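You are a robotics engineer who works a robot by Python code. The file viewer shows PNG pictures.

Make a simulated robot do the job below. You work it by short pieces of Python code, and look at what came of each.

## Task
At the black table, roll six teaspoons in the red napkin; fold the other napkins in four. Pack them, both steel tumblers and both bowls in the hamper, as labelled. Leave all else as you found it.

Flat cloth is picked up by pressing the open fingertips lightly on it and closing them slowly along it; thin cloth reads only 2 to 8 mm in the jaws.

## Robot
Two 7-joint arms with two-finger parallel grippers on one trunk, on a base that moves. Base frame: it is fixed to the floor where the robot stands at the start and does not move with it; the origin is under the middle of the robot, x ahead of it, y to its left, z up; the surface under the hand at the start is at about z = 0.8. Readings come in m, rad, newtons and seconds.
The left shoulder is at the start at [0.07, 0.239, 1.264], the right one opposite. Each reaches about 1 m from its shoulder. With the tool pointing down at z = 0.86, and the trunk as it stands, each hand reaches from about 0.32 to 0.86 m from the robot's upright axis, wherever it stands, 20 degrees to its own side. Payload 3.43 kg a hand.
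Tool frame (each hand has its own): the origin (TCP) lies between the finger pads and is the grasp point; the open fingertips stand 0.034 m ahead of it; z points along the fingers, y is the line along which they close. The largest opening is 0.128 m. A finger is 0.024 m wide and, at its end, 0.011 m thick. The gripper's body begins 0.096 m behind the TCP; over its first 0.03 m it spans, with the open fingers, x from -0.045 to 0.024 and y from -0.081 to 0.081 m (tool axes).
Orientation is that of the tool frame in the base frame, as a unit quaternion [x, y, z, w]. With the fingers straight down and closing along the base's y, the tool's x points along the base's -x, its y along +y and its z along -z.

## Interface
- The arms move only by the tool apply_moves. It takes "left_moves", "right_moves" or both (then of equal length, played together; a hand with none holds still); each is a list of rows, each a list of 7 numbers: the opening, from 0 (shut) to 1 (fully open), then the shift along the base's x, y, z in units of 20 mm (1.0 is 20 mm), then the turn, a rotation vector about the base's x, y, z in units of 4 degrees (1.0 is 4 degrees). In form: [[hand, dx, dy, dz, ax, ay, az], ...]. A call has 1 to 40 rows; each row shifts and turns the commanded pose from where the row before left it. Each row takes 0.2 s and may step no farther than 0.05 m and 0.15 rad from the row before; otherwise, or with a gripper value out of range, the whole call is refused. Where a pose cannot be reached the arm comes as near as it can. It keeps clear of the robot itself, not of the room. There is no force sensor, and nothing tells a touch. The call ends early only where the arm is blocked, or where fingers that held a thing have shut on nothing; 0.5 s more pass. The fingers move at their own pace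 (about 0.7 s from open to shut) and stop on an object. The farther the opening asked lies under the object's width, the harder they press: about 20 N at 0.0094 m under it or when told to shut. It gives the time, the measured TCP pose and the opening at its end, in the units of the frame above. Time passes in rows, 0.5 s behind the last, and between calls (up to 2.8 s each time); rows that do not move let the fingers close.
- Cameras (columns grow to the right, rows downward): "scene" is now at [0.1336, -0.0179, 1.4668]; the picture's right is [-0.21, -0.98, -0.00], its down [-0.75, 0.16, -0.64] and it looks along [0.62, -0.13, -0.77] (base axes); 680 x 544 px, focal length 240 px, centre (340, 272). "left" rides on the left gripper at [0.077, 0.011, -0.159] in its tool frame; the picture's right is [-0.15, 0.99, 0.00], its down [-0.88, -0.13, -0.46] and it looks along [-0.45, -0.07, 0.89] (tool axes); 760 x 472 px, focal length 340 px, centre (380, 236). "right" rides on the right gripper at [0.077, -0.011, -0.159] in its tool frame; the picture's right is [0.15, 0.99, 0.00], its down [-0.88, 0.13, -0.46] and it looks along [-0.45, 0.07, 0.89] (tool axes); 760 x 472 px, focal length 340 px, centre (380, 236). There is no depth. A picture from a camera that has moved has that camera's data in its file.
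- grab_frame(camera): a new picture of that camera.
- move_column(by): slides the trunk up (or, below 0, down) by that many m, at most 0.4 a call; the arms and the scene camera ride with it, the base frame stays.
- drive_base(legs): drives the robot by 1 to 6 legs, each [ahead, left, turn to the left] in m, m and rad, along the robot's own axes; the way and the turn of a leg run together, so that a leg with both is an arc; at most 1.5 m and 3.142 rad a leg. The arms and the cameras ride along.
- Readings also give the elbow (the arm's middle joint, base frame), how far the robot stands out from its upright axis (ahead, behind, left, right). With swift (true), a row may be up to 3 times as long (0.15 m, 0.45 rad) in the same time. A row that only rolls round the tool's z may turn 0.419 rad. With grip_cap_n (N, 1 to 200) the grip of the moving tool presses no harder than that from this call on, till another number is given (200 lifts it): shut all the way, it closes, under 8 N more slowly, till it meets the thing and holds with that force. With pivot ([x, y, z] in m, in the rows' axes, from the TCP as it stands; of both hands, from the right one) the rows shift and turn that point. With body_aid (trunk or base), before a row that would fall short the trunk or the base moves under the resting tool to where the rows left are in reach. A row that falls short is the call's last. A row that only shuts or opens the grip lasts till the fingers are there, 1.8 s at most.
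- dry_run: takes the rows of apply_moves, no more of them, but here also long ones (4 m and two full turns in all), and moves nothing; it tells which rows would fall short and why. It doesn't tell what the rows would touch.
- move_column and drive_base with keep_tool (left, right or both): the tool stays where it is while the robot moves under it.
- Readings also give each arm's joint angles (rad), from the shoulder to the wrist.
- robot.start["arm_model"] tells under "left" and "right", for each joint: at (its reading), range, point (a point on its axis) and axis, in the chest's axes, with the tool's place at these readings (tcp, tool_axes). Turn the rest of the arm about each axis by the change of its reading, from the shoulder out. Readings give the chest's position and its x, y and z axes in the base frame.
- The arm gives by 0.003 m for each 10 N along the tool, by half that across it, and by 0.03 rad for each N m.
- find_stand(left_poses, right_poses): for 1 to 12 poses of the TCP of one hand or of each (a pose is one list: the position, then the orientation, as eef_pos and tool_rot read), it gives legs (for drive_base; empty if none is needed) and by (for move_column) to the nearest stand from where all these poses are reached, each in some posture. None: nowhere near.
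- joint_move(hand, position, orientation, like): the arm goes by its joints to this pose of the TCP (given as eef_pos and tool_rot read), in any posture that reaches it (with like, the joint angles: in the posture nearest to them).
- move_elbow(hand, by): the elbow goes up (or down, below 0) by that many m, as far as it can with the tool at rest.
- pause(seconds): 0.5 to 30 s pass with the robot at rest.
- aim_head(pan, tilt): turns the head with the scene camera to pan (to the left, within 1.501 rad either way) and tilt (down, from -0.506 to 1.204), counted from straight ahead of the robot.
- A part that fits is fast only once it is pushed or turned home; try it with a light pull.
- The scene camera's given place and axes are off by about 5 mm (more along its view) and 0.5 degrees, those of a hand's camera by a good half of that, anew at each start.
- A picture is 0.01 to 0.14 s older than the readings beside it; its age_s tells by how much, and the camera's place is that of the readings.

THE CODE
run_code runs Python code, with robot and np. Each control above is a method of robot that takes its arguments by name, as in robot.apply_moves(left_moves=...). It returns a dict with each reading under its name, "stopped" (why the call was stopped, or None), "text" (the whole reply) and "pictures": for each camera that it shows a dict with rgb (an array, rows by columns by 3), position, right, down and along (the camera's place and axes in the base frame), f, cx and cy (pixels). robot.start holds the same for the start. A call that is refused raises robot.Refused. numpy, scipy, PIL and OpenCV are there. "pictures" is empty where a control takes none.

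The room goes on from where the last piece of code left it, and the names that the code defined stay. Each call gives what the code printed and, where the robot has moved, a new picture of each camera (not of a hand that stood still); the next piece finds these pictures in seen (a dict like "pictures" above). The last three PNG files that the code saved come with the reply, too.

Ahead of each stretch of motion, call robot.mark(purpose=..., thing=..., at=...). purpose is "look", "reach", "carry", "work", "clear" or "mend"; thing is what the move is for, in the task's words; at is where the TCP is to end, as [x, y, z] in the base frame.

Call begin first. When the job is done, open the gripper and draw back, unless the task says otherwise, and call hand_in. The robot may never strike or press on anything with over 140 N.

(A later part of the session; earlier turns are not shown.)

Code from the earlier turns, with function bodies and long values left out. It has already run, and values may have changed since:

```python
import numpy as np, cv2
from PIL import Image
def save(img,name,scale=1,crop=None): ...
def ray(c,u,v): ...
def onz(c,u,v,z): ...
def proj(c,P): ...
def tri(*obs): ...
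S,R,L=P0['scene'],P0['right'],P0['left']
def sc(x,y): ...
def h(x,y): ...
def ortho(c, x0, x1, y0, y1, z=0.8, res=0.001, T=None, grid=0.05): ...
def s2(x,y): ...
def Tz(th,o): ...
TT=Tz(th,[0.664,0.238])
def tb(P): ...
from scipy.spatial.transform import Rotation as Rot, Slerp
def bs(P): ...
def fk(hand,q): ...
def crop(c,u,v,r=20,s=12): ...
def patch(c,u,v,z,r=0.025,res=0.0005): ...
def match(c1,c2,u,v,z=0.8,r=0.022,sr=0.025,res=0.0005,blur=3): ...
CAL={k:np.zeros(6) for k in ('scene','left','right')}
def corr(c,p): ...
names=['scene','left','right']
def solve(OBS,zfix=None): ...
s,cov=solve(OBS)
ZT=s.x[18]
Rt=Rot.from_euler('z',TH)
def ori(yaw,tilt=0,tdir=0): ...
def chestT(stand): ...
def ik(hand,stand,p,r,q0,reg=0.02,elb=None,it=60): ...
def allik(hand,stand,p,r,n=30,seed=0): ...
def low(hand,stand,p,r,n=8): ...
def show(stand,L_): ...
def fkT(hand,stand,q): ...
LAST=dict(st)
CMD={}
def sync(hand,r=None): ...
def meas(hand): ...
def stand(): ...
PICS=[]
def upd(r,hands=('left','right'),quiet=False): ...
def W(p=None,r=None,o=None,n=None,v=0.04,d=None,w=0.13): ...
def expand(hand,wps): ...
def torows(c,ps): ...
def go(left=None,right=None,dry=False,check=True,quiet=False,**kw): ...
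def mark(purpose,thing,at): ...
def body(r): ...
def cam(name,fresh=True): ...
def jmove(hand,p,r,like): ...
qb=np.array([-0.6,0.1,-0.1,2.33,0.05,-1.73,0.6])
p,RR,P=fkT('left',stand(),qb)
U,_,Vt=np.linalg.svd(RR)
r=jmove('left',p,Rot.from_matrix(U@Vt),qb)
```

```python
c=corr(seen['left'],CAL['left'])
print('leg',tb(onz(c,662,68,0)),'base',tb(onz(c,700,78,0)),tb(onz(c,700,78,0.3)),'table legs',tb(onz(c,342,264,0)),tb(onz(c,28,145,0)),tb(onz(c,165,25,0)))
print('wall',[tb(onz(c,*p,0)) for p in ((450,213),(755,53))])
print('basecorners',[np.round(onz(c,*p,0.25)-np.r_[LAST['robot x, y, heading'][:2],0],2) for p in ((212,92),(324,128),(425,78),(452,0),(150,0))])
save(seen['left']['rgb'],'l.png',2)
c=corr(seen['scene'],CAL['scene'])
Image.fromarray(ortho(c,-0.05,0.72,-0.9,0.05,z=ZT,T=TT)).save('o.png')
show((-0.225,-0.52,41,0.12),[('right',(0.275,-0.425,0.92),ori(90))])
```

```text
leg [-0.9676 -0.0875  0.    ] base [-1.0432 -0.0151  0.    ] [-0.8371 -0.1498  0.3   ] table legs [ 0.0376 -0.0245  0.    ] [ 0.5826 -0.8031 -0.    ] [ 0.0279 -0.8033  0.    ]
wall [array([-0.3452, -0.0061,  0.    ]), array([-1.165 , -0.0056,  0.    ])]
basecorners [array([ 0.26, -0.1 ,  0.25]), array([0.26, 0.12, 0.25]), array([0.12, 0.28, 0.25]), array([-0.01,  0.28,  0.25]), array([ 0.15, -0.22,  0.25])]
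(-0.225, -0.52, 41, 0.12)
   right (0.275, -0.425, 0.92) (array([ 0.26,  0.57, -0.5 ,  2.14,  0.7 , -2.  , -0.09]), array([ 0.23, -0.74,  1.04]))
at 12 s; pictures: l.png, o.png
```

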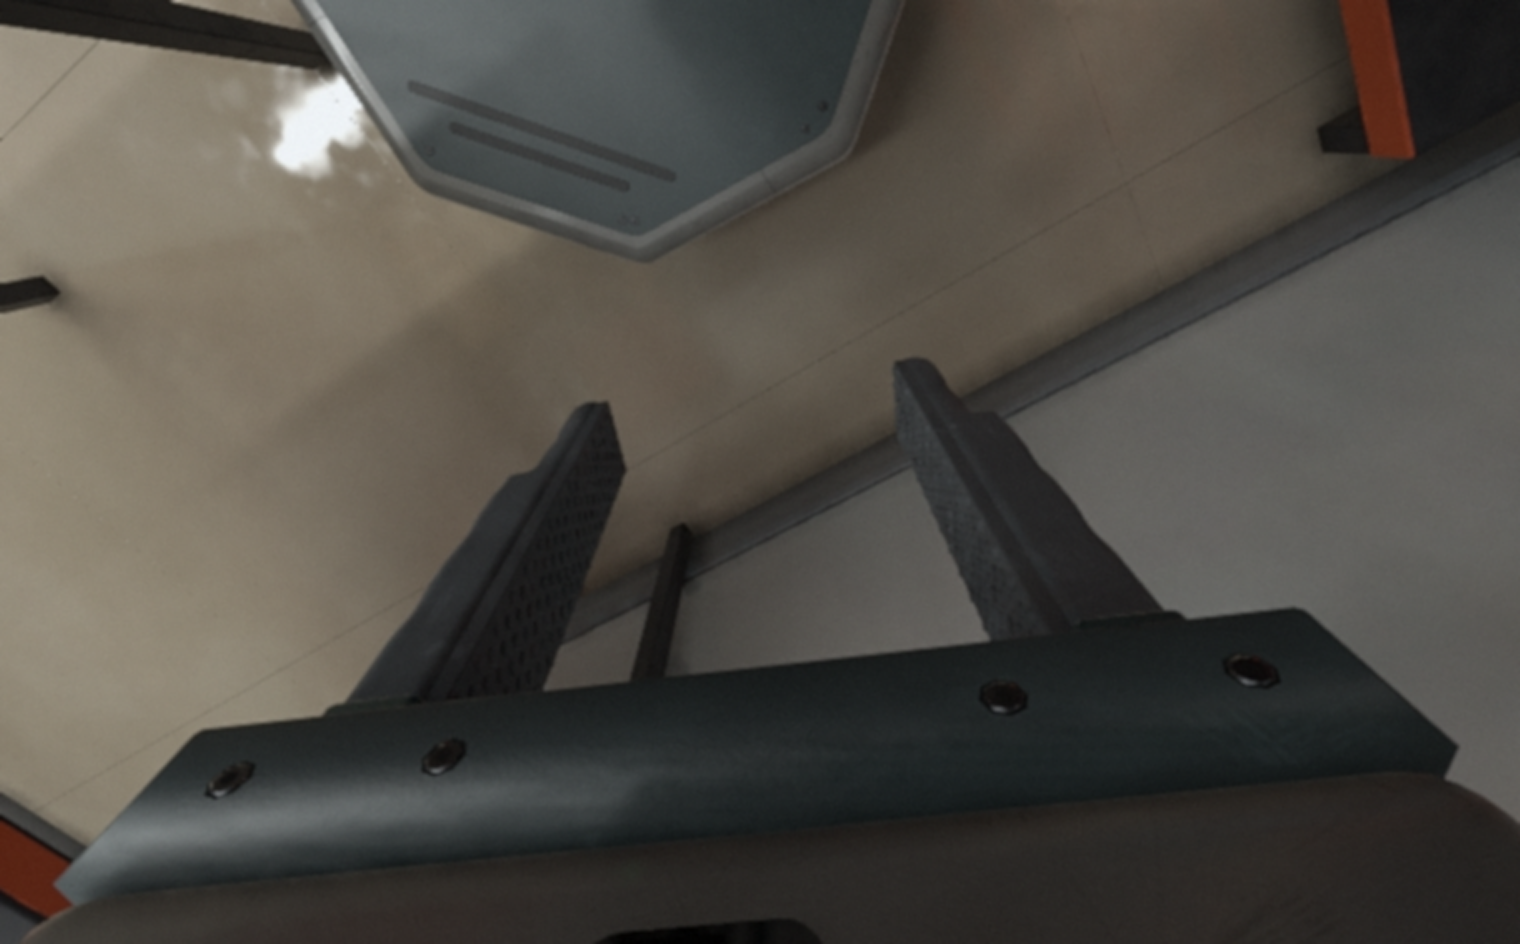

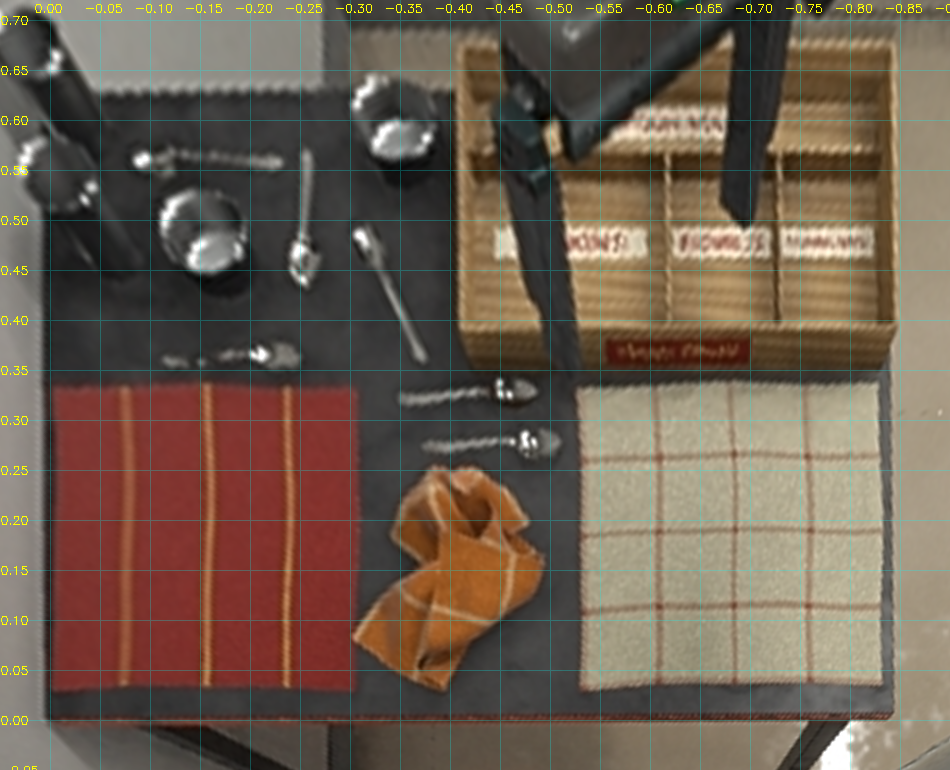

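```python
def drive_to(u,v,hd,**kw):
    s_=stand();dth=np.radians(hd-s_[2])
    d=Rot.from_euler('z',-s_[2],degrees=True).apply([u-s_[0],v-s_[1],0])[:2]
    if abs(dth)>1e-3:
        V=np.array([[np.sin(dth),-(1-np.cos(dth))],[1-np.cos(dth),np.sin(dth)]])/dth
        d=np.linalg.solve(V,d)
    r=robot.drive_base(legs=[[float(d[0]),float(d[1]),float(dth)]],**kw);body(r);return r
mark('reach','teaspoon',(0.277,-0.44,0.93))
drive_to(-0.225,-0.52,41)
try:
    r=jmove('right',(0.277,-0.44,0.93),ori(90),[0.3,0.6,-0.55,2.14,0.75,-1.95,-0.05])
except robot.Refused as e: print('refused',e)
```

```text
14.8 left p [-0.2285 -0.2232  0.7979] err mm [0. 0. 0.] deg [0. 0. 0.] open 0.0825 elb [-0.51 -0.4   1.01] q [-0.59  0.09 -0.1   2.33  0.04 -1.74  0.6 ]
14.8 right p [ 0.2885 -0.4425  1.1422] err mm [0. 0. 0.] deg [0. 0. 0.] open 0.128 elb [ 0.38 -0.74  1.24] q [ 0.96  0.91 -0.8   2.33 -1.67  2.01 -1.88]
stand [-0.224 -0.518 41.172  0.12 ] [0.49, 0.3, 0.33, 0.65]
21.9 right p [ 0.2771 -0.4401  0.93  ] err mm [0. 0. 0.] deg [0. 0. 0.] open 0.128 elb [ 0.3  -0.77  1.12] q [ 0.46  0.82 -0.8   2.17  0.91 -1.78  0.14]
at 22 s; pictures: scene, right, left
```

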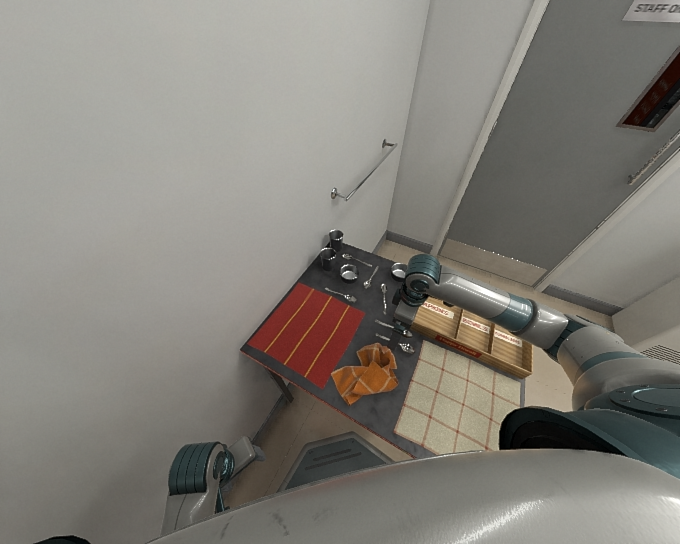

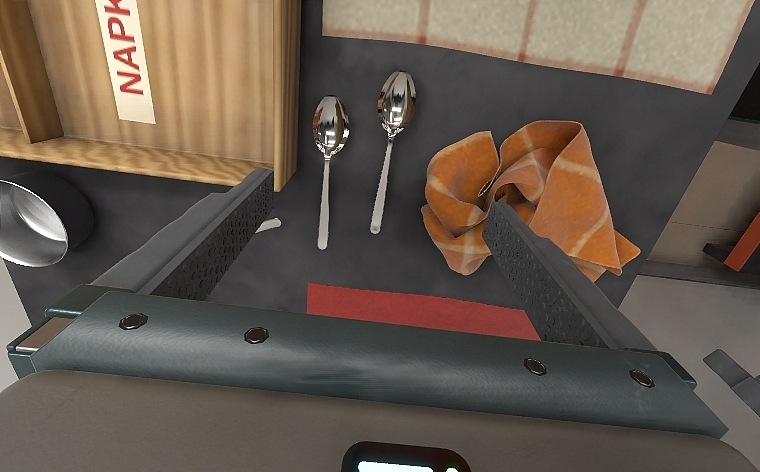

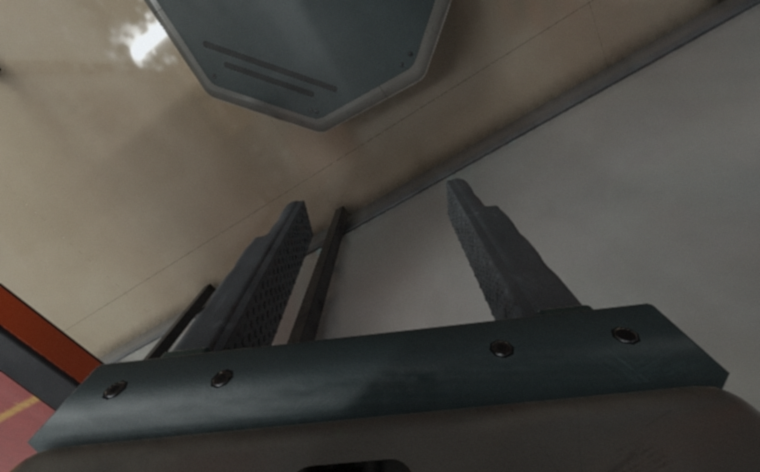

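```python
for k,c in seen.items(): PICS.append((k,c,LAST['time_s']))
RV=[c for k,c,t in PICS if k=='right'];print([(k,t) for k,c,t in PICS])
R4=seen['right'];S4=seen['scene']
def uniq(cs):
    out=[]
    for c in cs:
        if all(np.linalg.norm(np.array(c['position'])-o['position'])>0.01 for o in out): out.append(c)
    return out
RV=uniq([R]+RV);LV=uniq([L]+[c for k,c,t in PICS if k=='left']);SV=uniq([S]+[c for k,c,t in PICS if k=='scene'])
print(len(RV),len(LV),len(SV))
def multi(feats,views,ref,r=0.015,sr=0.01,thr=0.85):
    out=[]
    for u,v in feats:
        ob=None
        for nr,cr in ref:
            a0=proj(corr(cr,CAL[nr]),bs([u,v,ZT]))
            if not(10<a0[0]<2*cr['cx']-10 and 10<a0[1]<2*cr['cy']-10): continue
            o=[(nr,cr,a0)]
            for n,c in views:
                if c is cr: continue
                a,b,mx,du,dv=match(corr(cr,CAL[nr]),corr(c,CAL[n]),u,v,ZT,r,sr,0.00025,5)
                if mx>thr and max(abs(du),abs(dv))<sr-0.001 and 8<b[0]<2*c['cx']-8 and 8<b[1]<2*c['cy']-8: o.append((n,c,b))
            if ob is None or len(o)>len(ob): ob=o
        if ob and len(ob)>1: out.append(ob)
    return out
views=[('right',c) for c in RV]+[('left',c) for c in LV]+[('scene',c) for c in SV]
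feats=[(u,v) for u in (0.032,0.113,0.19,0.265,0.337) for v in (-0.532,-0.608,-0.685,-0.758,-0.83)]+[(u,v) for u in (0.032,0.334) for v in (-0.005,-0.077,-0.158,-0.237,-0.306)]
OB2=multi(feats,views,[('right',RV[0]),('right',RV[2]),('left',LV[-3])])
print([len(o) for o in OB2])
s,cov=solve(OB2)
print(s.x[:18].reshape(3,6),s.x[18],np.sqrt(cov[18,18]),np.std(s.fun),np.abs(s.fun).max())
```

```text
[('scene', 21.9), ('right', 21.9), ('left', 21.9)]
2 2 2
Traceback (most recent call last):
  File "code21", line 29, in <module>
    OB2=multi(feats,views,[('right',RV[0]),('right',RV[2]),('left',LV[-3])])
                                                    ~~^^^
IndexError: list index out of range
at 22 s; pictures: none, as the robot has not moved
```

```python
import os
print(os.listdir('.'))
views=[('right',R),('right',R4),('left',L),('scene',S),('scene',S4)]
OB2=multi(feats,views,[('right',R),('right',R4),('left',L)])
print([[n[0] for n,_,_ in o] for o in OB2])
s,cov=solve(OB2)
print(s.x[:18].reshape(3,6),s.x[18],np.sqrt(cov[18,18]),np.std(s.fun),np.abs(s.fun).max())
```

```text
['o3.png', 's3.png', 'now.json', '.link', 'r.png', '.new', '.mark', 's.png', '.shown', 's2.png', 'l.png', 'printed.txt', 'o2.png', 'pics', 'o.png']
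[['r', 'r', 's', 's'], ['r', 'r', 's', 's'], ['r', 's', 's'], ['r', 'r', 's', 's'], ['r', 's', 's'], ['r', 's', 's'], ['r', 'r', 's', 's'], ['r', 's', 's'], ['r', 's', 's'], ['r', 's', 's'], ['r', 'r', 's', 's'], ['r', 's', 's'], ['r', 's', 's'], ['r', 's', 's'], ['r', 's', 's'], ['r', 's', 's'], ['r', 's', 's'], ['r', 's', 's'], ['l', 's', 's'], ['l', 's', 's'], ['l', 's', 's'], ['r', 'l', 's', 's']]
[[ 0.0008 -0.0017  0.003   0.0085  0.0054  0.0043]
 [ 0.0011 -0.0008  0.0021  0.0014  0.0016 -0.0001]
 [-0.0008  0.0019  0.0001 -0.0005 -0.0036 -0.0017]] 0.8034495438518029 0.0026427987628522536 0.24646158277498284 1.2209024978070588
at 22 s; pictures: none, as the robot has not moved
```

```python
for i,n in enumerate(names): CAL[n]=s.x[6*i:6*i+6]
ZT=0.803
def C(n): return corr(seen[n],CAL[n])
def top(n,u0,u1,v0,v1,z=None,res=0.0004,name='o.png',grid=0.02):
    c=C(n) if isinstance(n,str) else n
    Image.fromarray(ortho(c,u0,u1,v0,v1,z=ZT if z is None else z,res=res,T=TT,grid=grid)).save(name)
def pt(n,x,y,z=None):
    c=C(n) if isinstance(n,str) else n
    return tb(onz(c,x,y,ZT if z is None else z))
top('right',0.2,0.42,-0.55,-0.28,z=ZT+0.004,res=0.00025)
save(seen['right']['rgb'],'r.png',4,(270,50,490,270))
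```

```text
at 22 s; pictures: o.png, r.png
```

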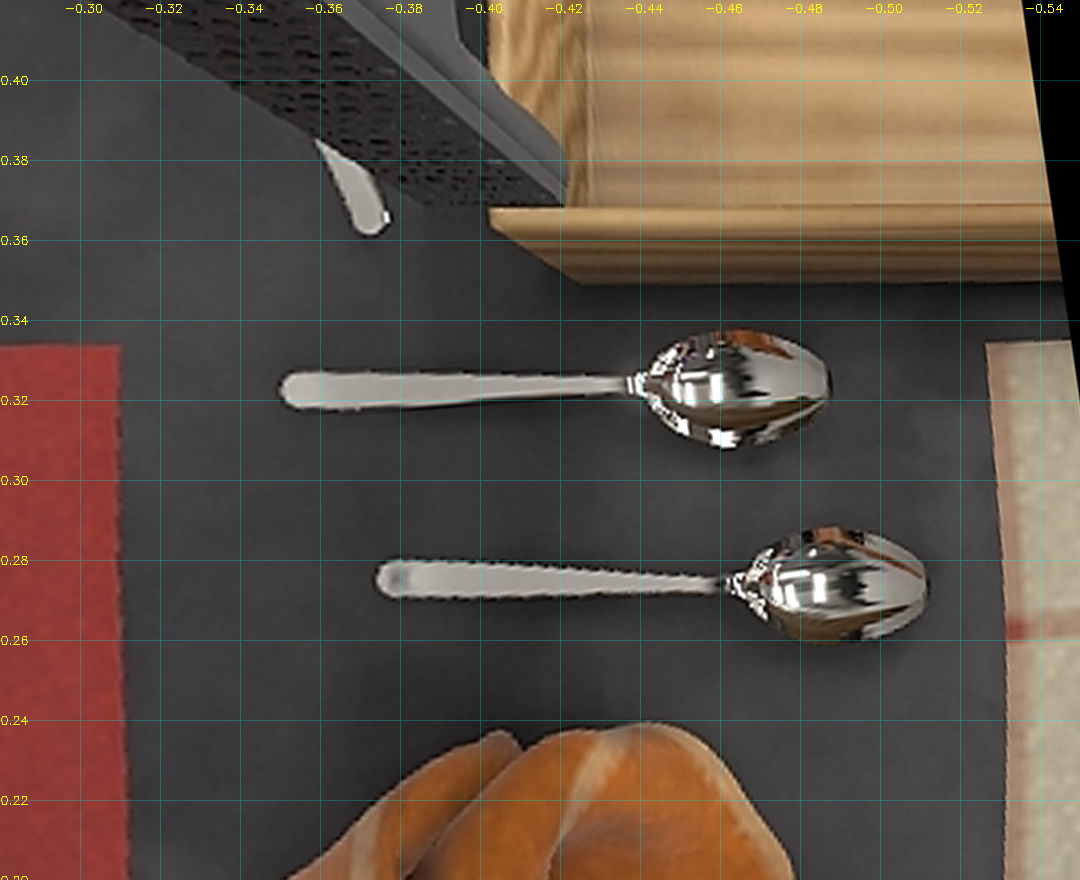

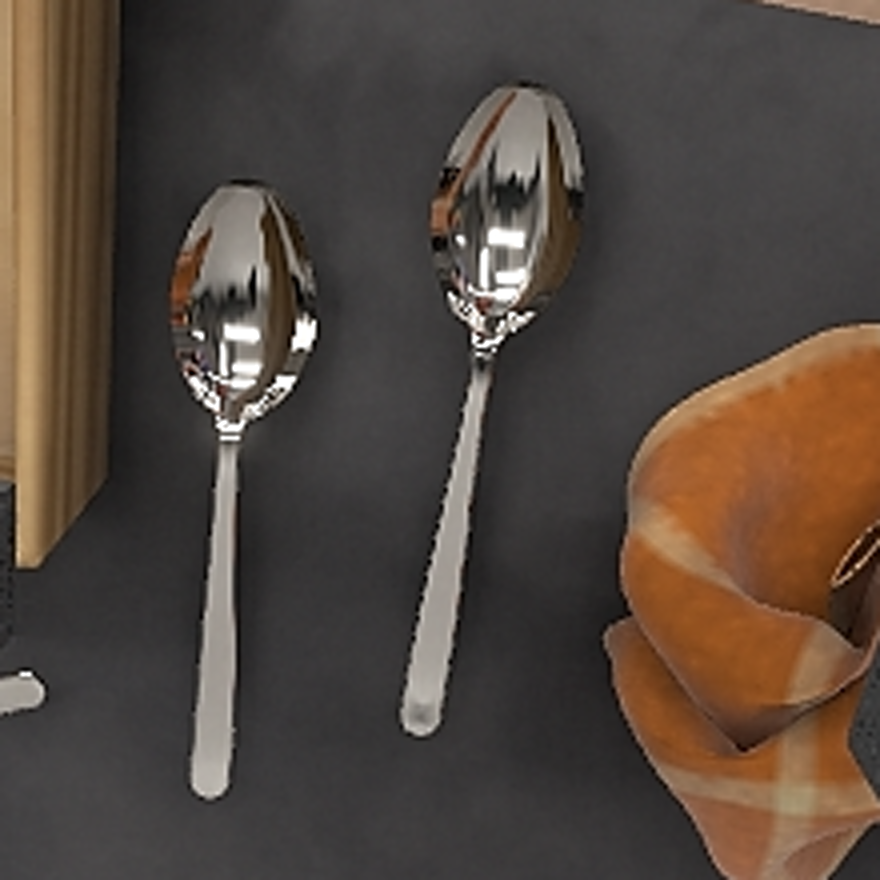

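```python
CMD['right']['o']=0.128
mark('reach','teaspoon 1',(0.2743,-0.442,0.837))
go(right=[W((0.2743,-0.442,0.885),ori(89),0.024,n=4),W((0.2743,-0.442,0.845),n=2),W((0.2743,-0.442,0.8365),n=2)])
```

```text
23.8 right p [ 0.2738 -0.4419  0.8371] err mm [-0.5  0.1  0.6] deg [-0.   0.   0.3] open 0.0242 elb [ 0.27 -0.78  1.09] q [ 0.36  0.78 -0.87  2.    0.76 -1.6   0.06]
at 24 s; pictures: scene, right
```

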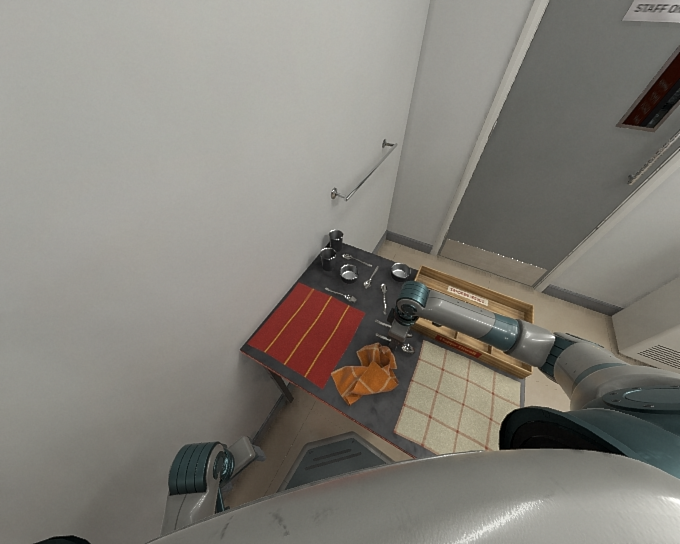

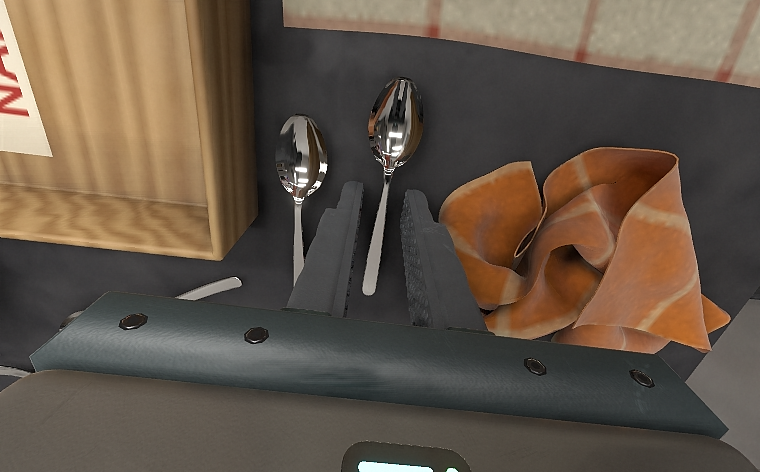

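```python
R5=seen['right']
views=[('right',R),('right',R4),('right',R5),('left',L),('scene',S),('scene',S4)]
OB2=multi(feats,views,[('right',R),('right',R4),('left',L)],r=0.008,sr=0.008)
print([[n[0] for n,_,_ in o] for o in OB2])
s,cov=solve(OB2)
print(s.x[:18].reshape(3,6),s.x[18],np.sqrt(cov[18,18]),np.std(s.fun),np.abs(s.fun).max())
a,b=corr(R4,CAL['right']),corr(R5,CAL['right'])
for nm,(u,v) in dict(corner=(0.334,-0.527),line=(0.262,-0.531),l2=(0.19,-0.533),l3=(0.11,-0.533),end=(0.2755,-0.375),neck=(0.274,-0.463),tip=(0.273,-0.511),s4=(0.362,-0.372)).items():
    pa,pb,mx,du,dv=match(a,b,u,v,0.805,0.006,0.006,0.0001,4)
    X,e=tri((a,*pa),(b,*pb));print(nm,round(mx,2),tb(X),e)
```

```text
[['r', 'r', 's', 's'], ['r', 'r', 'r', 's', 's'], ['r', 's', 's'], ['r', 'r', 'r', 's', 's'], ['r', 's', 's'], ['r', 's', 's'], ['r', 'r', 'r', 's', 's'], ['r', 's', 's'], ['r', 's', 's'], ['r', 's', 's'], ['r', 'r', 'r', 's', 's'], ['r', 's', 's'], ['r', 's', 's'], ['r', 's', 's'], ['r', 's', 's'], ['r', 's', 's'], ['r', 's', 's'], ['r', 's', 's'], ['r', 's', 's'], ['l', 's'], ['l', 's', 's'], ['r', 'l'], ['l', 's'], ['r', 'l', 's', 's']]
[[ 0.0014 -0.0026  0.0014  0.0086  0.0053  0.004 ]
 [-0.0005 -0.0005  0.0042  0.0001  0.0016 -0.0004]
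 [-0.0006  0.0005 -0.0019 -0.0055 -0.0063 -0.0036]] 0.8038186444169909 0.00261706510076949 0.7389967363974841 5.1780425538535155
corner 1.0 [ 0.3342 -0.527   0.8038] [0.0001, 0.0001]
line 1.0 [ 0.2613 -0.5313  0.7983] [0.0001, 0.0001]
l2 1.0 [ 0.189  -0.5331  0.8021] [0.0001, 0.0001]
l3 1.0 [ 0.1084 -0.5331  0.8025] [0.0001, 0.0001]
end 0.97 [ 0.2756 -0.375   0.805 ] [0.0, 0.0]
neck 0.82 [ 0.2746 -0.4649  0.8155] [0.0001, 0.0001]
tip 0.56 [ 0.2739 -0.5113  0.8222] [0.0001, 0.0001]
s4 0.97 [ 0.362 -0.372  0.805] [0.0, 0.0]
at 24 s; pictures: none, as the robot has not moved
```

```python
HIST=[]
def keep():
    for k,c in seen.items():
        if not any(c is h_[1] for h_ in HIST): HIST.append((k,c,LAST['time_s']))
keep()
go(right=[W(o=0.0,n=2),W(n=2)])
VR=-0.178  # grip point of a spoon with its bowl to the right
mark('carry','teaspoon 1',(0.235,VR,0.840))
go(right=[W((0.2743,-0.43,0.885),n=2),W((0.265,-0.37,0.905),n=2),W((0.24,-0.22,0.89),ori(90)),W((0.235,VR,0.86),n=2),W((0.235,VR,0.8395),n=2)])
```

```text
25.1 right p [ 0.2745 -0.4417  0.837 ] err mm [0.2 0.3 0.5] deg [-0.   0.3  0.3] open 0.0053 elb [ 0.27 -0.78  1.09] q [ 0.36  0.78 -0.87  2.    0.77 -1.6   0.06]
28.6 right p [ 0.2345 -0.1772  0.8394] err mm [-0.5  0.8 -0.1] deg [-0.1 -0.3 -0.2] open 0.0053 elb [ 0.25 -0.52  1.08] q [ 0.72  0.23 -1.07  1.45  0.72 -1.65  0.11]
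at 29 s; pictures: scene, right
```

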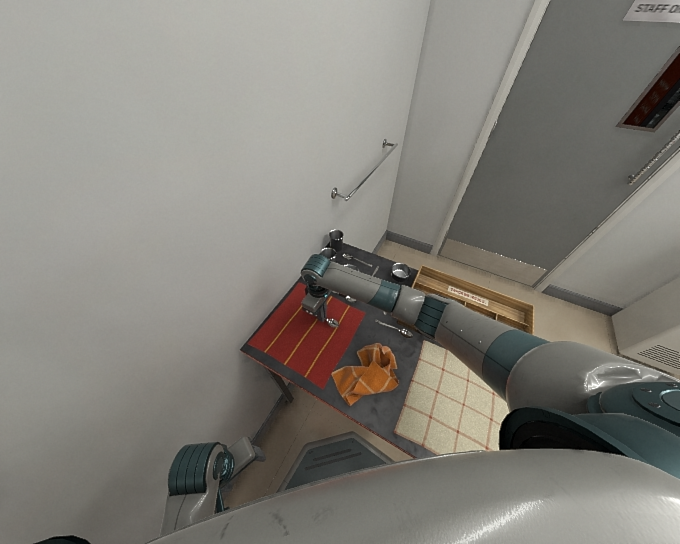

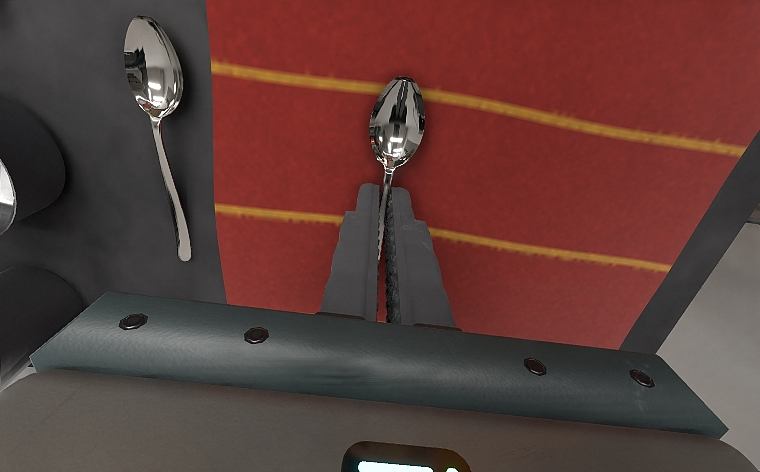

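```python
keep()
c=C('right')
save(c['rgb'],'r.png',4,(90,0,290,280))
e=pt(c,185.5,260,0.805);print('end',e)
a=pt(c,139,16,0.812);print('tip',a)
def on_vplane(c,x,y,A,B):
    p,d=ray(c,x,y);p=tb(p);d=Rt.inv().apply(d);n=np.array([-(B-A)[1],(B-A)[0],0]);t=((A-p)@n)/(d@n);return p+t*d
for x,y in [(183,240),(177,210),(170,185),(163,160),(158,135),(156,120),(153,112)]:
    X=on_vplane(c,x,y,e,a);print(X,round(np.linalg.norm((X-e)[:2]),3))
```

```text
end [ 0.3594 -0.1172  0.805 ]
tip [ 0.3618 -0.2555  0.812 ]
[ 0.3597 -0.1321  0.8044] 0.015
[ 0.3601 -0.154   0.8058] 0.037
[ 0.3604 -0.1713  0.8089] 0.054
[ 0.3606 -0.1869  0.8117] 0.07
[ 0.3609 -0.2008  0.8125] 0.084
[ 0.361  -0.2086  0.812 ] 0.091
[ 0.3611 -0.2128  0.8135] 0.096
at 29 s; pictures: r.png
```

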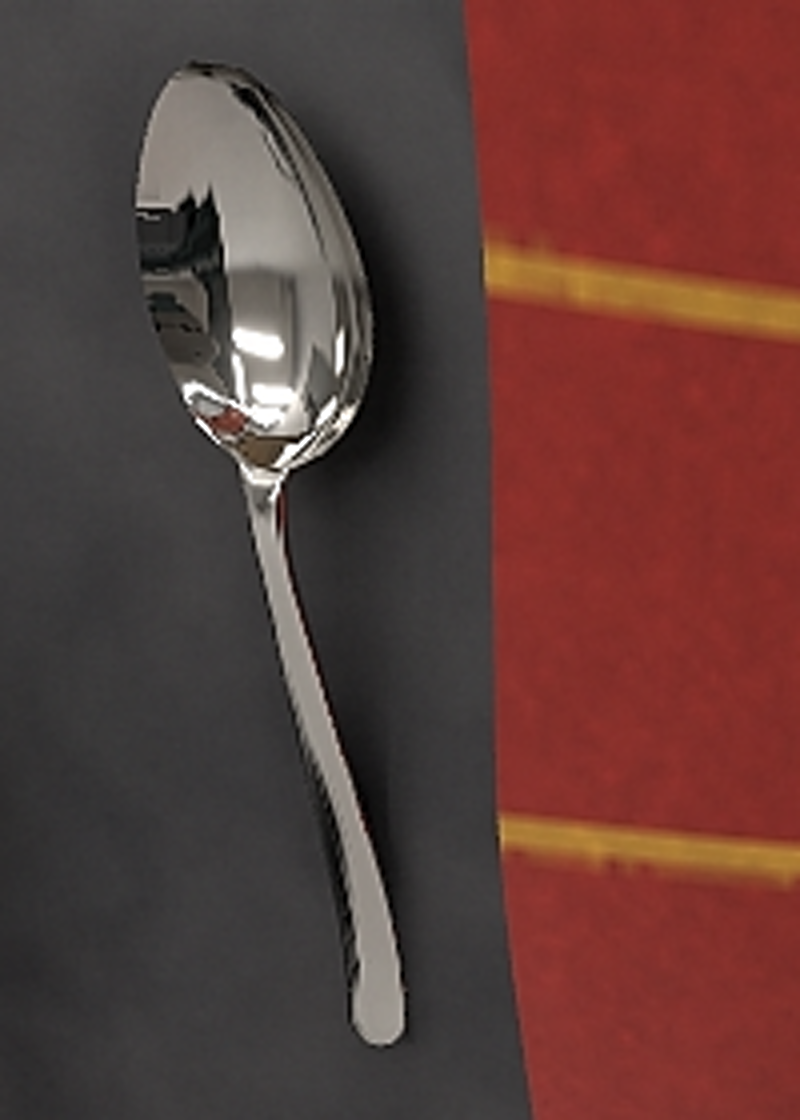

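```python
def release(purpose_thing,o=0.018):
    go(right=[W(o=o,n=2),W(n=1)],quiet=True)
g=np.array([0.3606,-0.185,0.8385])
mark('reach','teaspoon 2',g)
go(right=[W(o=0.016,n=2),W(d=(0,0,0.02),n=1),W((0.255,VR,0.878),o=0.024,n=1),W((0.345,-0.184,0.878),ori(91),n=3),W(g+(0,0,0.02),n=1),W(g,n=2)])
```

```text
31.2 right p [ 0.3616 -0.1851  0.8384] err mm [ 1.  -0.1 -0.1] deg [-0.3 -0.1 -0.2] open 0.0242 elb [ 0.28 -0.51  1.11] q [ 0.82  0.28 -1.    1.17  0.8  -1.54 -0.18]
at 31 s; pictures: scene, right
```

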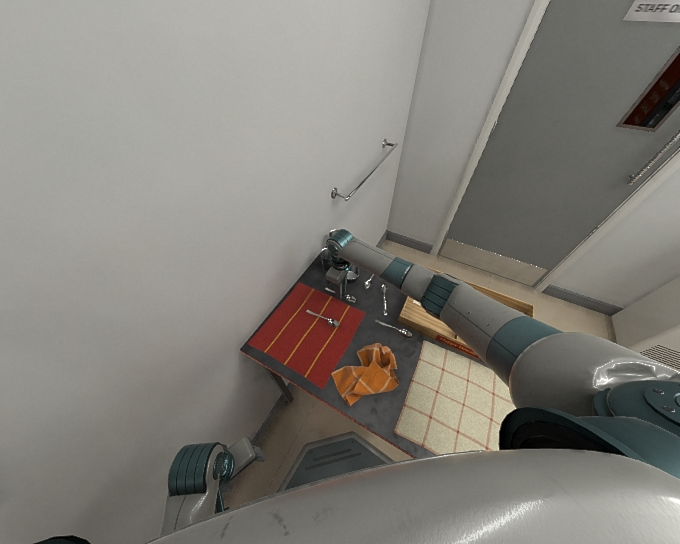

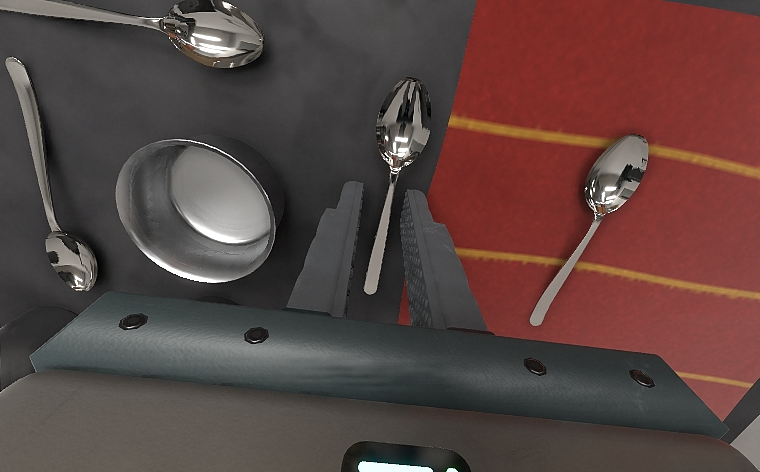

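```python
keep();c=C('right')
print('placed',pt(c,535,324,0.807),pt(c,641,135,0.814))
print('S2',pt(c,10,58,0.805),pt(c,84,290,0.812),'S3 tip',pt(c,264,42,0.812),'neck',pt(c,160,23,0.812),pt(c,2,6,0.806))
print('S1',pt(c,370,293,0.805),pt(c,411,78,0.812))
go(right=[W(d=(-0.0025,0,0),o=0.0,n=2),W(n=2)])
mark('carry','teaspoon 2',(0.235,VR,0.8485))
go(right=[W((0.35,-0.184,0.875),n=2),W((0.25,VR,0.878),ori(90),n=3),W((0.235,VR,0.862),n=1),W((0.235,VR,0.8485),n=2)])
```

```text
placed [ 0.2378 -0.1114  0.807 ] [ 0.2344 -0.2485  0.814 ]
S2 [ 0.5615 -0.2321  0.805 ] [ 0.5506 -0.0936  0.812 ] S3 tip [ 0.432  -0.2598  0.812 ] neck [ 0.4802 -0.2599  0.812 ] [ 0.5572 -0.255   0.806 ]
S1 [ 0.3598 -0.1175  0.805 ] [ 0.3594 -0.2558  0.812 ]
32.0 right p [ 0.3588 -0.185   0.8385] err mm [ 0.7 -0.   0. ] deg [-0.3 -0.1 -0.1] open 0.0053 elb [ 0.28 -0.51  1.11] q [ 0.82  0.28 -1.    1.18  0.8  -1.54 -0.17]
34.0 right p [ 0.2353 -0.1779  0.8492] err mm [0.3 0.1 0.7] deg [-0.2 -0.2  0.3] open 0.0053 elb [ 0.25 -0.52  1.08] q [ 0.73  0.24 -1.07  1.47  0.73 -1.67  0.11]
at 34 s; pictures: scene, right
```

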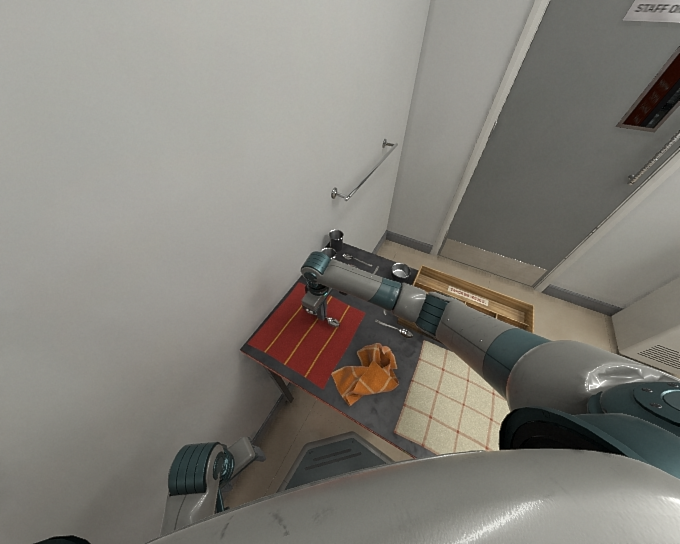

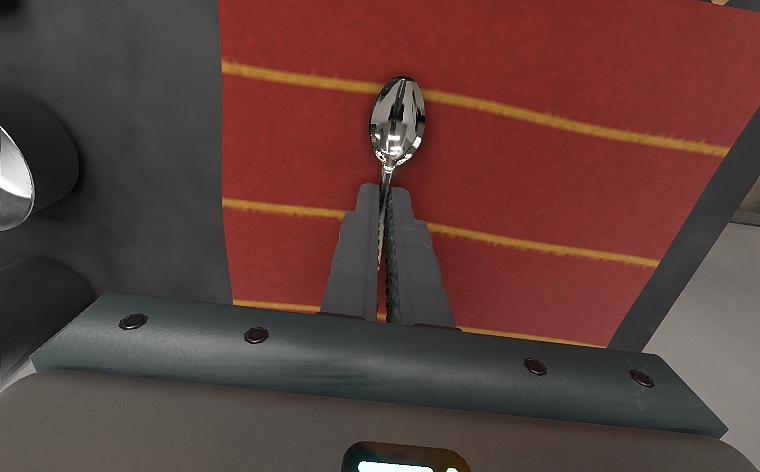

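```python
keep()
g=np.array([0.3220,-0.4085,0.8385])
mark('reach','teaspoon 3',g)
go(right=[W(o=0.014,n=2),W(n=1),W(d=(0,0,0.02),n=1),W((0.25,-0.21,0.885),o=0.02,n=1),W((0.315,-0.385,0.89)),W(g+(0,0.003,0.035),n=1),W(g,n=3)])
save(cam('scene')['rgb'],'s.png',8,(280,270,380,360))
```

```text
37.8 right p [ 0.3225 -0.4093  0.8386] err mm [ 0.5 -0.8  0.1] deg [-0.2 -0.2  0.4] open 0.0198 elb [ 0.29 -0.74  1.1 ] q [ 0.5   0.75 -0.93  1.84  0.83 -1.56 -0.01]
at 38 s; pictures: scene, right, s.png
```

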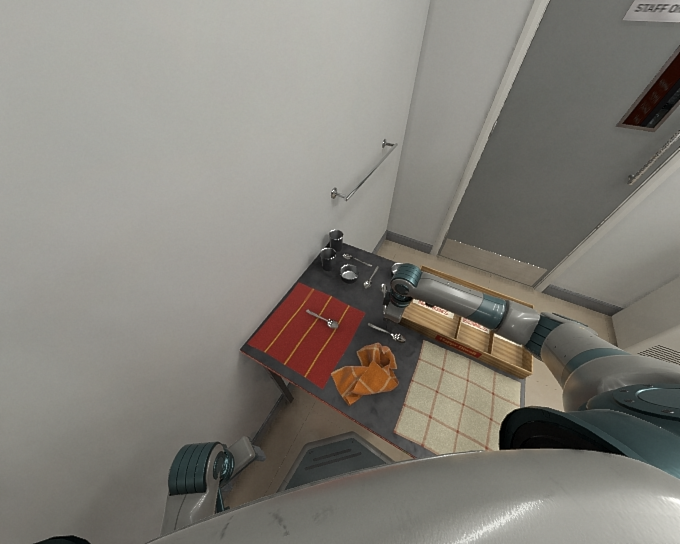

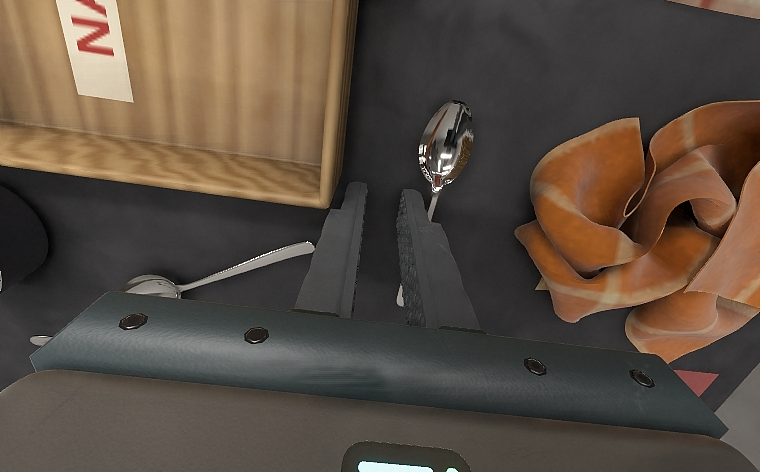

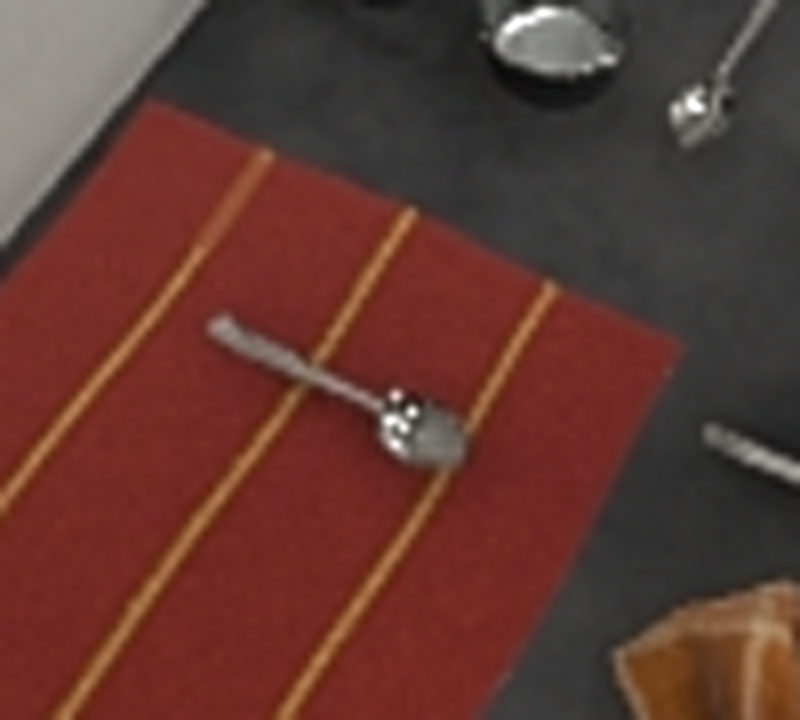

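```python
keep();c=C('right')
print('S5',pt(c,400,305,0.805),pt(c,456,101,0.812),pt(c,437,191,0.812))
print('hamper corner',pt(c,330,208,0.86),'S4',pt(c,314,246,0.805),pt(c,180,289,0.812))
print('fingers',proj(c,bs(meas('right')[0]+np.array([[0.01,-0.012,-0.034]])[0])),proj(c,bs(meas('right')[0]+np.array([-0.01,-0.012,-0.034]))))
ss=[(t,c_) for k,c_,t in HIST if k=='scene']
Image.fromarray(np.hstack([cv2.resize(c_['rgb'][290:370,350:440],None,fx=4,fy=4,interpolation=cv2.INTER_CUBIC) for t,c_ in ss])).save('s.png');print([t for t,_ in ss])
```

```text
S5 [ 0.2986 -0.3346  0.805 ] [ 0.2949 -0.4729  0.812 ] [ 0.2935 -0.4241  0.812 ]
hamper corner [ 0.3489 -0.4246  0.86  ] S4 [ 0.3623 -0.373   0.805 ] [ 0.448  -0.3302  0.812 ]
fingers [369.7127 181.6696] [402.9346 186.6411]
[23.8, 28.6, 31.2, 34.0, 37.8]
at 38 s; pictures: s.png
```

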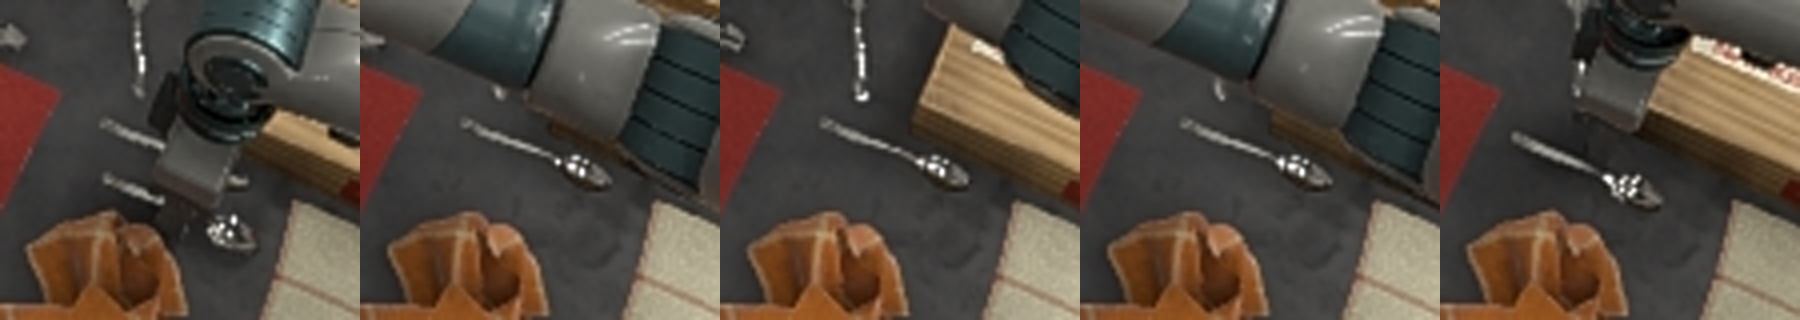

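```python
g=np.array([0.2960,-0.4026,0.8385])
mark('mend','teaspoon 3',g)
go(right=[W(d=(0,0.002,0.022),n=2),W(g+(0,0,0.022),ori(88.5),o=0.026,n=2),W(n=1),W(g,n=3)])
```

```text
40.3 right p [ 0.2968 -0.4033  0.8388] err mm [ 0.8 -0.7  0.3] deg [-0.3 -0.   0.1] open 0.026 elb [ 0.29 -0.74  1.09] q [ 0.48  0.73 -0.94  1.89  0.8  -1.59  0.07]
at 40 s; pictures: scene, right
```

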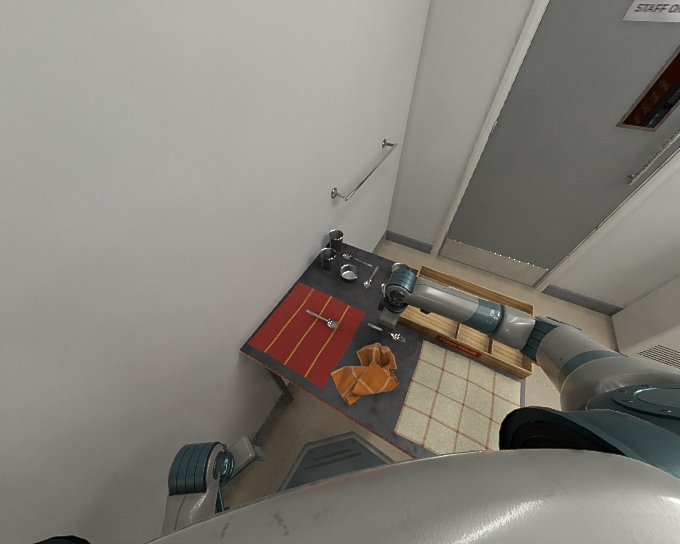

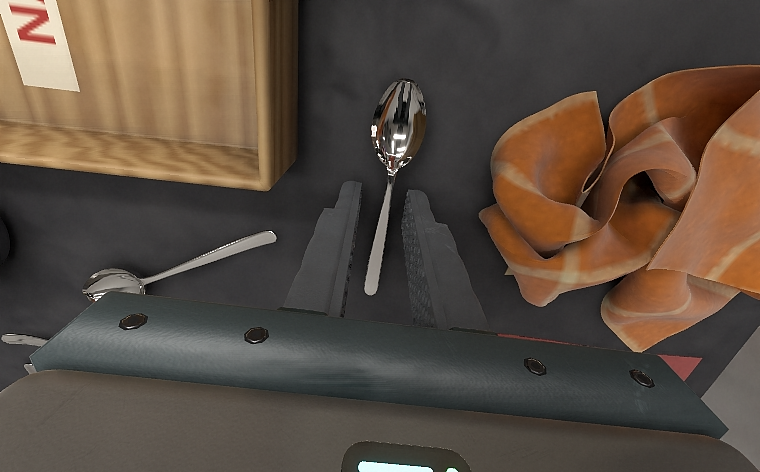

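```python
from scipy.ndimage import gaussian_filter1d
def flow(hand,wps,vmax=0.04,acc=0.012,sig=0.012,v0=0.008,v1=0.004,n=None,start=None):
    """wps: (p, r or None, o or None); returns rows of one step each along a rounded path with eased ends"""
    c=dict(start or CMD[hand]);P=[c['p']];Rs=[c['r']];O=[c['o']]
    for w in wps:
        w=list(w)+[None]*(3-len(w))
        P.append(P[-1] if w[0] is None else np.array(w[0],float));Rs.append(Rs[-1] if w[1] is None else w[1]);O.append(O[-1] if w[2] is None else w[2])
    P=np.array(P);K=0.3
    d=[max(np.linalg.norm(P[i+1]-P[i]),K*(Rs[i+1]*Rs[i].inv()).magnitude(),1e-3) for i in range(len(P)-1)]
    s_=np.r_[0,np.cumsum(d)];N=max(int(s_[-1]/0.001),8);ss=np.linspace(0,s_[-1],N+1);ds=ss[1]
    def smooth(X):
        m=min(N,int(4*sig/ds)+1);E=np.concatenate([2*X[0]-X[m:0:-1],X,2*X[-1]-X[-2:-m-2:-1]])
        Y=gaussian_filter1d(E,sig/ds,axis=0,mode='nearest')[m:m+N+1];t=np.linspace(0,1,N+1)[:,None]
        return Y+(X[0]-Y[0])*(1-t)+(X[-1]-Y[-1])*t
    Pd=smooth(np.stack([np.interp(ss,s_,P[:,k]) for k in range(3)],1))
    Q=Slerp(s_,Rot.concatenate(Rs))(ss).as_quat()
    for i in range(1,len(Q)):
        if Q[i]@Q[i-1]<0: Q[i]=-Q[i]
    Q=smooth(Q);Od=np.interp(ss,s_,O)
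    kap=np.linalg.norm(np.gradient(np.gradient(Pd,ds,axis=0),ds,axis=0),axis=1)
    v=np.minimum(vmax,np.sqrt(1.5*acc/np.maximum(kap,1e-6)));v[0]=v0;v[-1]=v1
    for i in range(1,N+1): v[i]=min(v[i],np.sqrt(v[i-1]**2+2*acc*ds))
    for i in range(N-1,-1,-1): v[i]=min(v[i],np.sqrt(v[i+1]**2+2*0.6*acc*ds))
    t=np.r_[0,np.cumsum(ds/(0.5*(v[1:]+v[:-1])))];n=n or int(np.ceil(t[-1]))
    ix=np.interp(np.linspace(0,t[-1],n+1)[1:],t,np.arange(N+1))
    f=lambda X:np.stack([np.interp(ix,np.arange(N+1),X[:,k]) for k in range(X.shape[1])],1)
    return [W(p,Rot.from_quat(q),float(o),n=1) for p,q,o in zip(f(Pd),f(Q),f(Od[:,None])[:,0])]
keep()
go(right=[W(o=0.0,n=2),W(n=2)])
mark('carry','teaspoon 3',(0.235,VR,0.852))
go(right=flow('right',[((0.294,-0.395,0.885),),((0.275,-0.33,0.895),),((0.235,VR,0.888),ori(90)),((0.235,VR,0.852),)]))
```

```text
41.7 right p [ 0.2959 -0.4021  0.8387] err mm [-0.1  0.5  0.2] deg [-0.3  0.1  0.1] open 0.0053 elb [ 0.29 -0.74  1.09] q [ 0.48  0.73 -0.94  1.89  0.81 -1.59  0.07]
44.6 right p [ 0.2343 -0.1775  0.8517] err mm [-0.7  0.5 -0.3] deg [ 0.   0.1 -0.1] open 0.0053 elb [ 0.25 -0.52  1.08] q [ 0.72  0.24 -1.05  1.48  0.73 -1.68  0.11]
at 45 s; pictures: scene, right
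```

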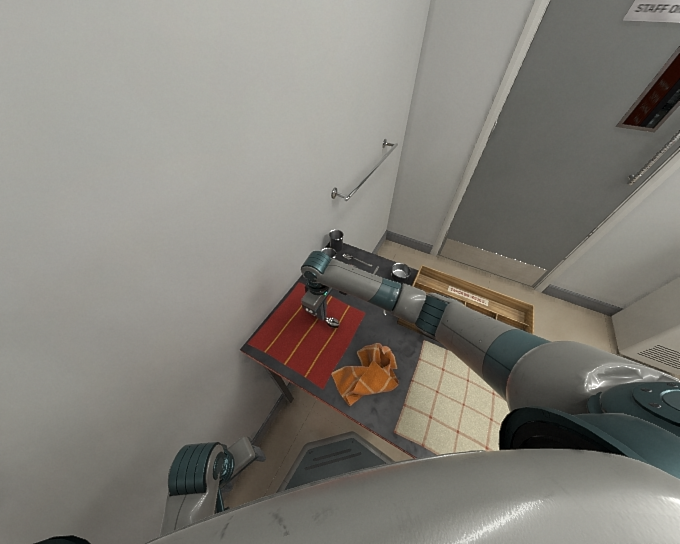

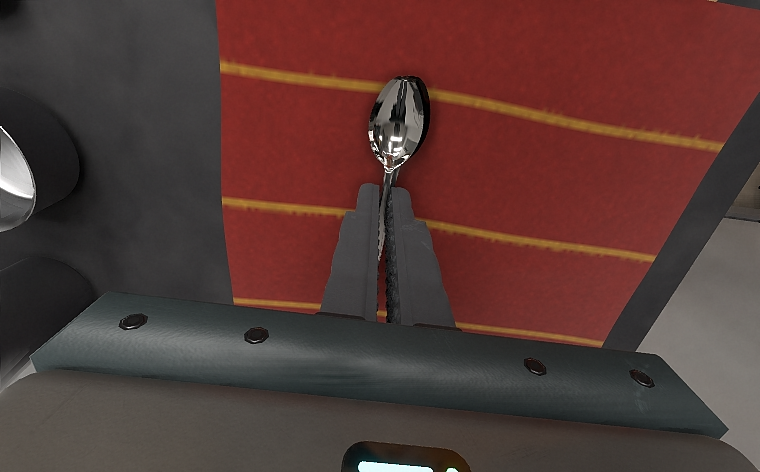

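```python
keep()
g=np.array([0.4232,-0.3426,0.8385])
mark('reach','teaspoon 4',g)
go(right=[W(d=(-0.002,0,0),n=1),W(o=0.014,n=2),W(n=1)]+flow('right',[((0.235,VR,0.895),),(g+(0,0,0.06),ori(26.5),0.028),(g,)],start=dict(CMD['right'],p=CMD['right']['p']+(-0.002,0,0),o=0.014)))
save(cam('scene')['rgb'],'s.png',8,(280,270,380,360))
```

```text
49.4 right p [ 0.4234 -0.3428  0.8386] err mm [ 0.2 -0.2  0.1] deg [-0.2  0.   0.1] open 0.0267 elb [ 0.28 -0.65  1.07] q [ 0.56  0.51 -0.65  1.44  0.71 -1.65  0.73]
at 49 s; pictures: scene, right, s.png
```

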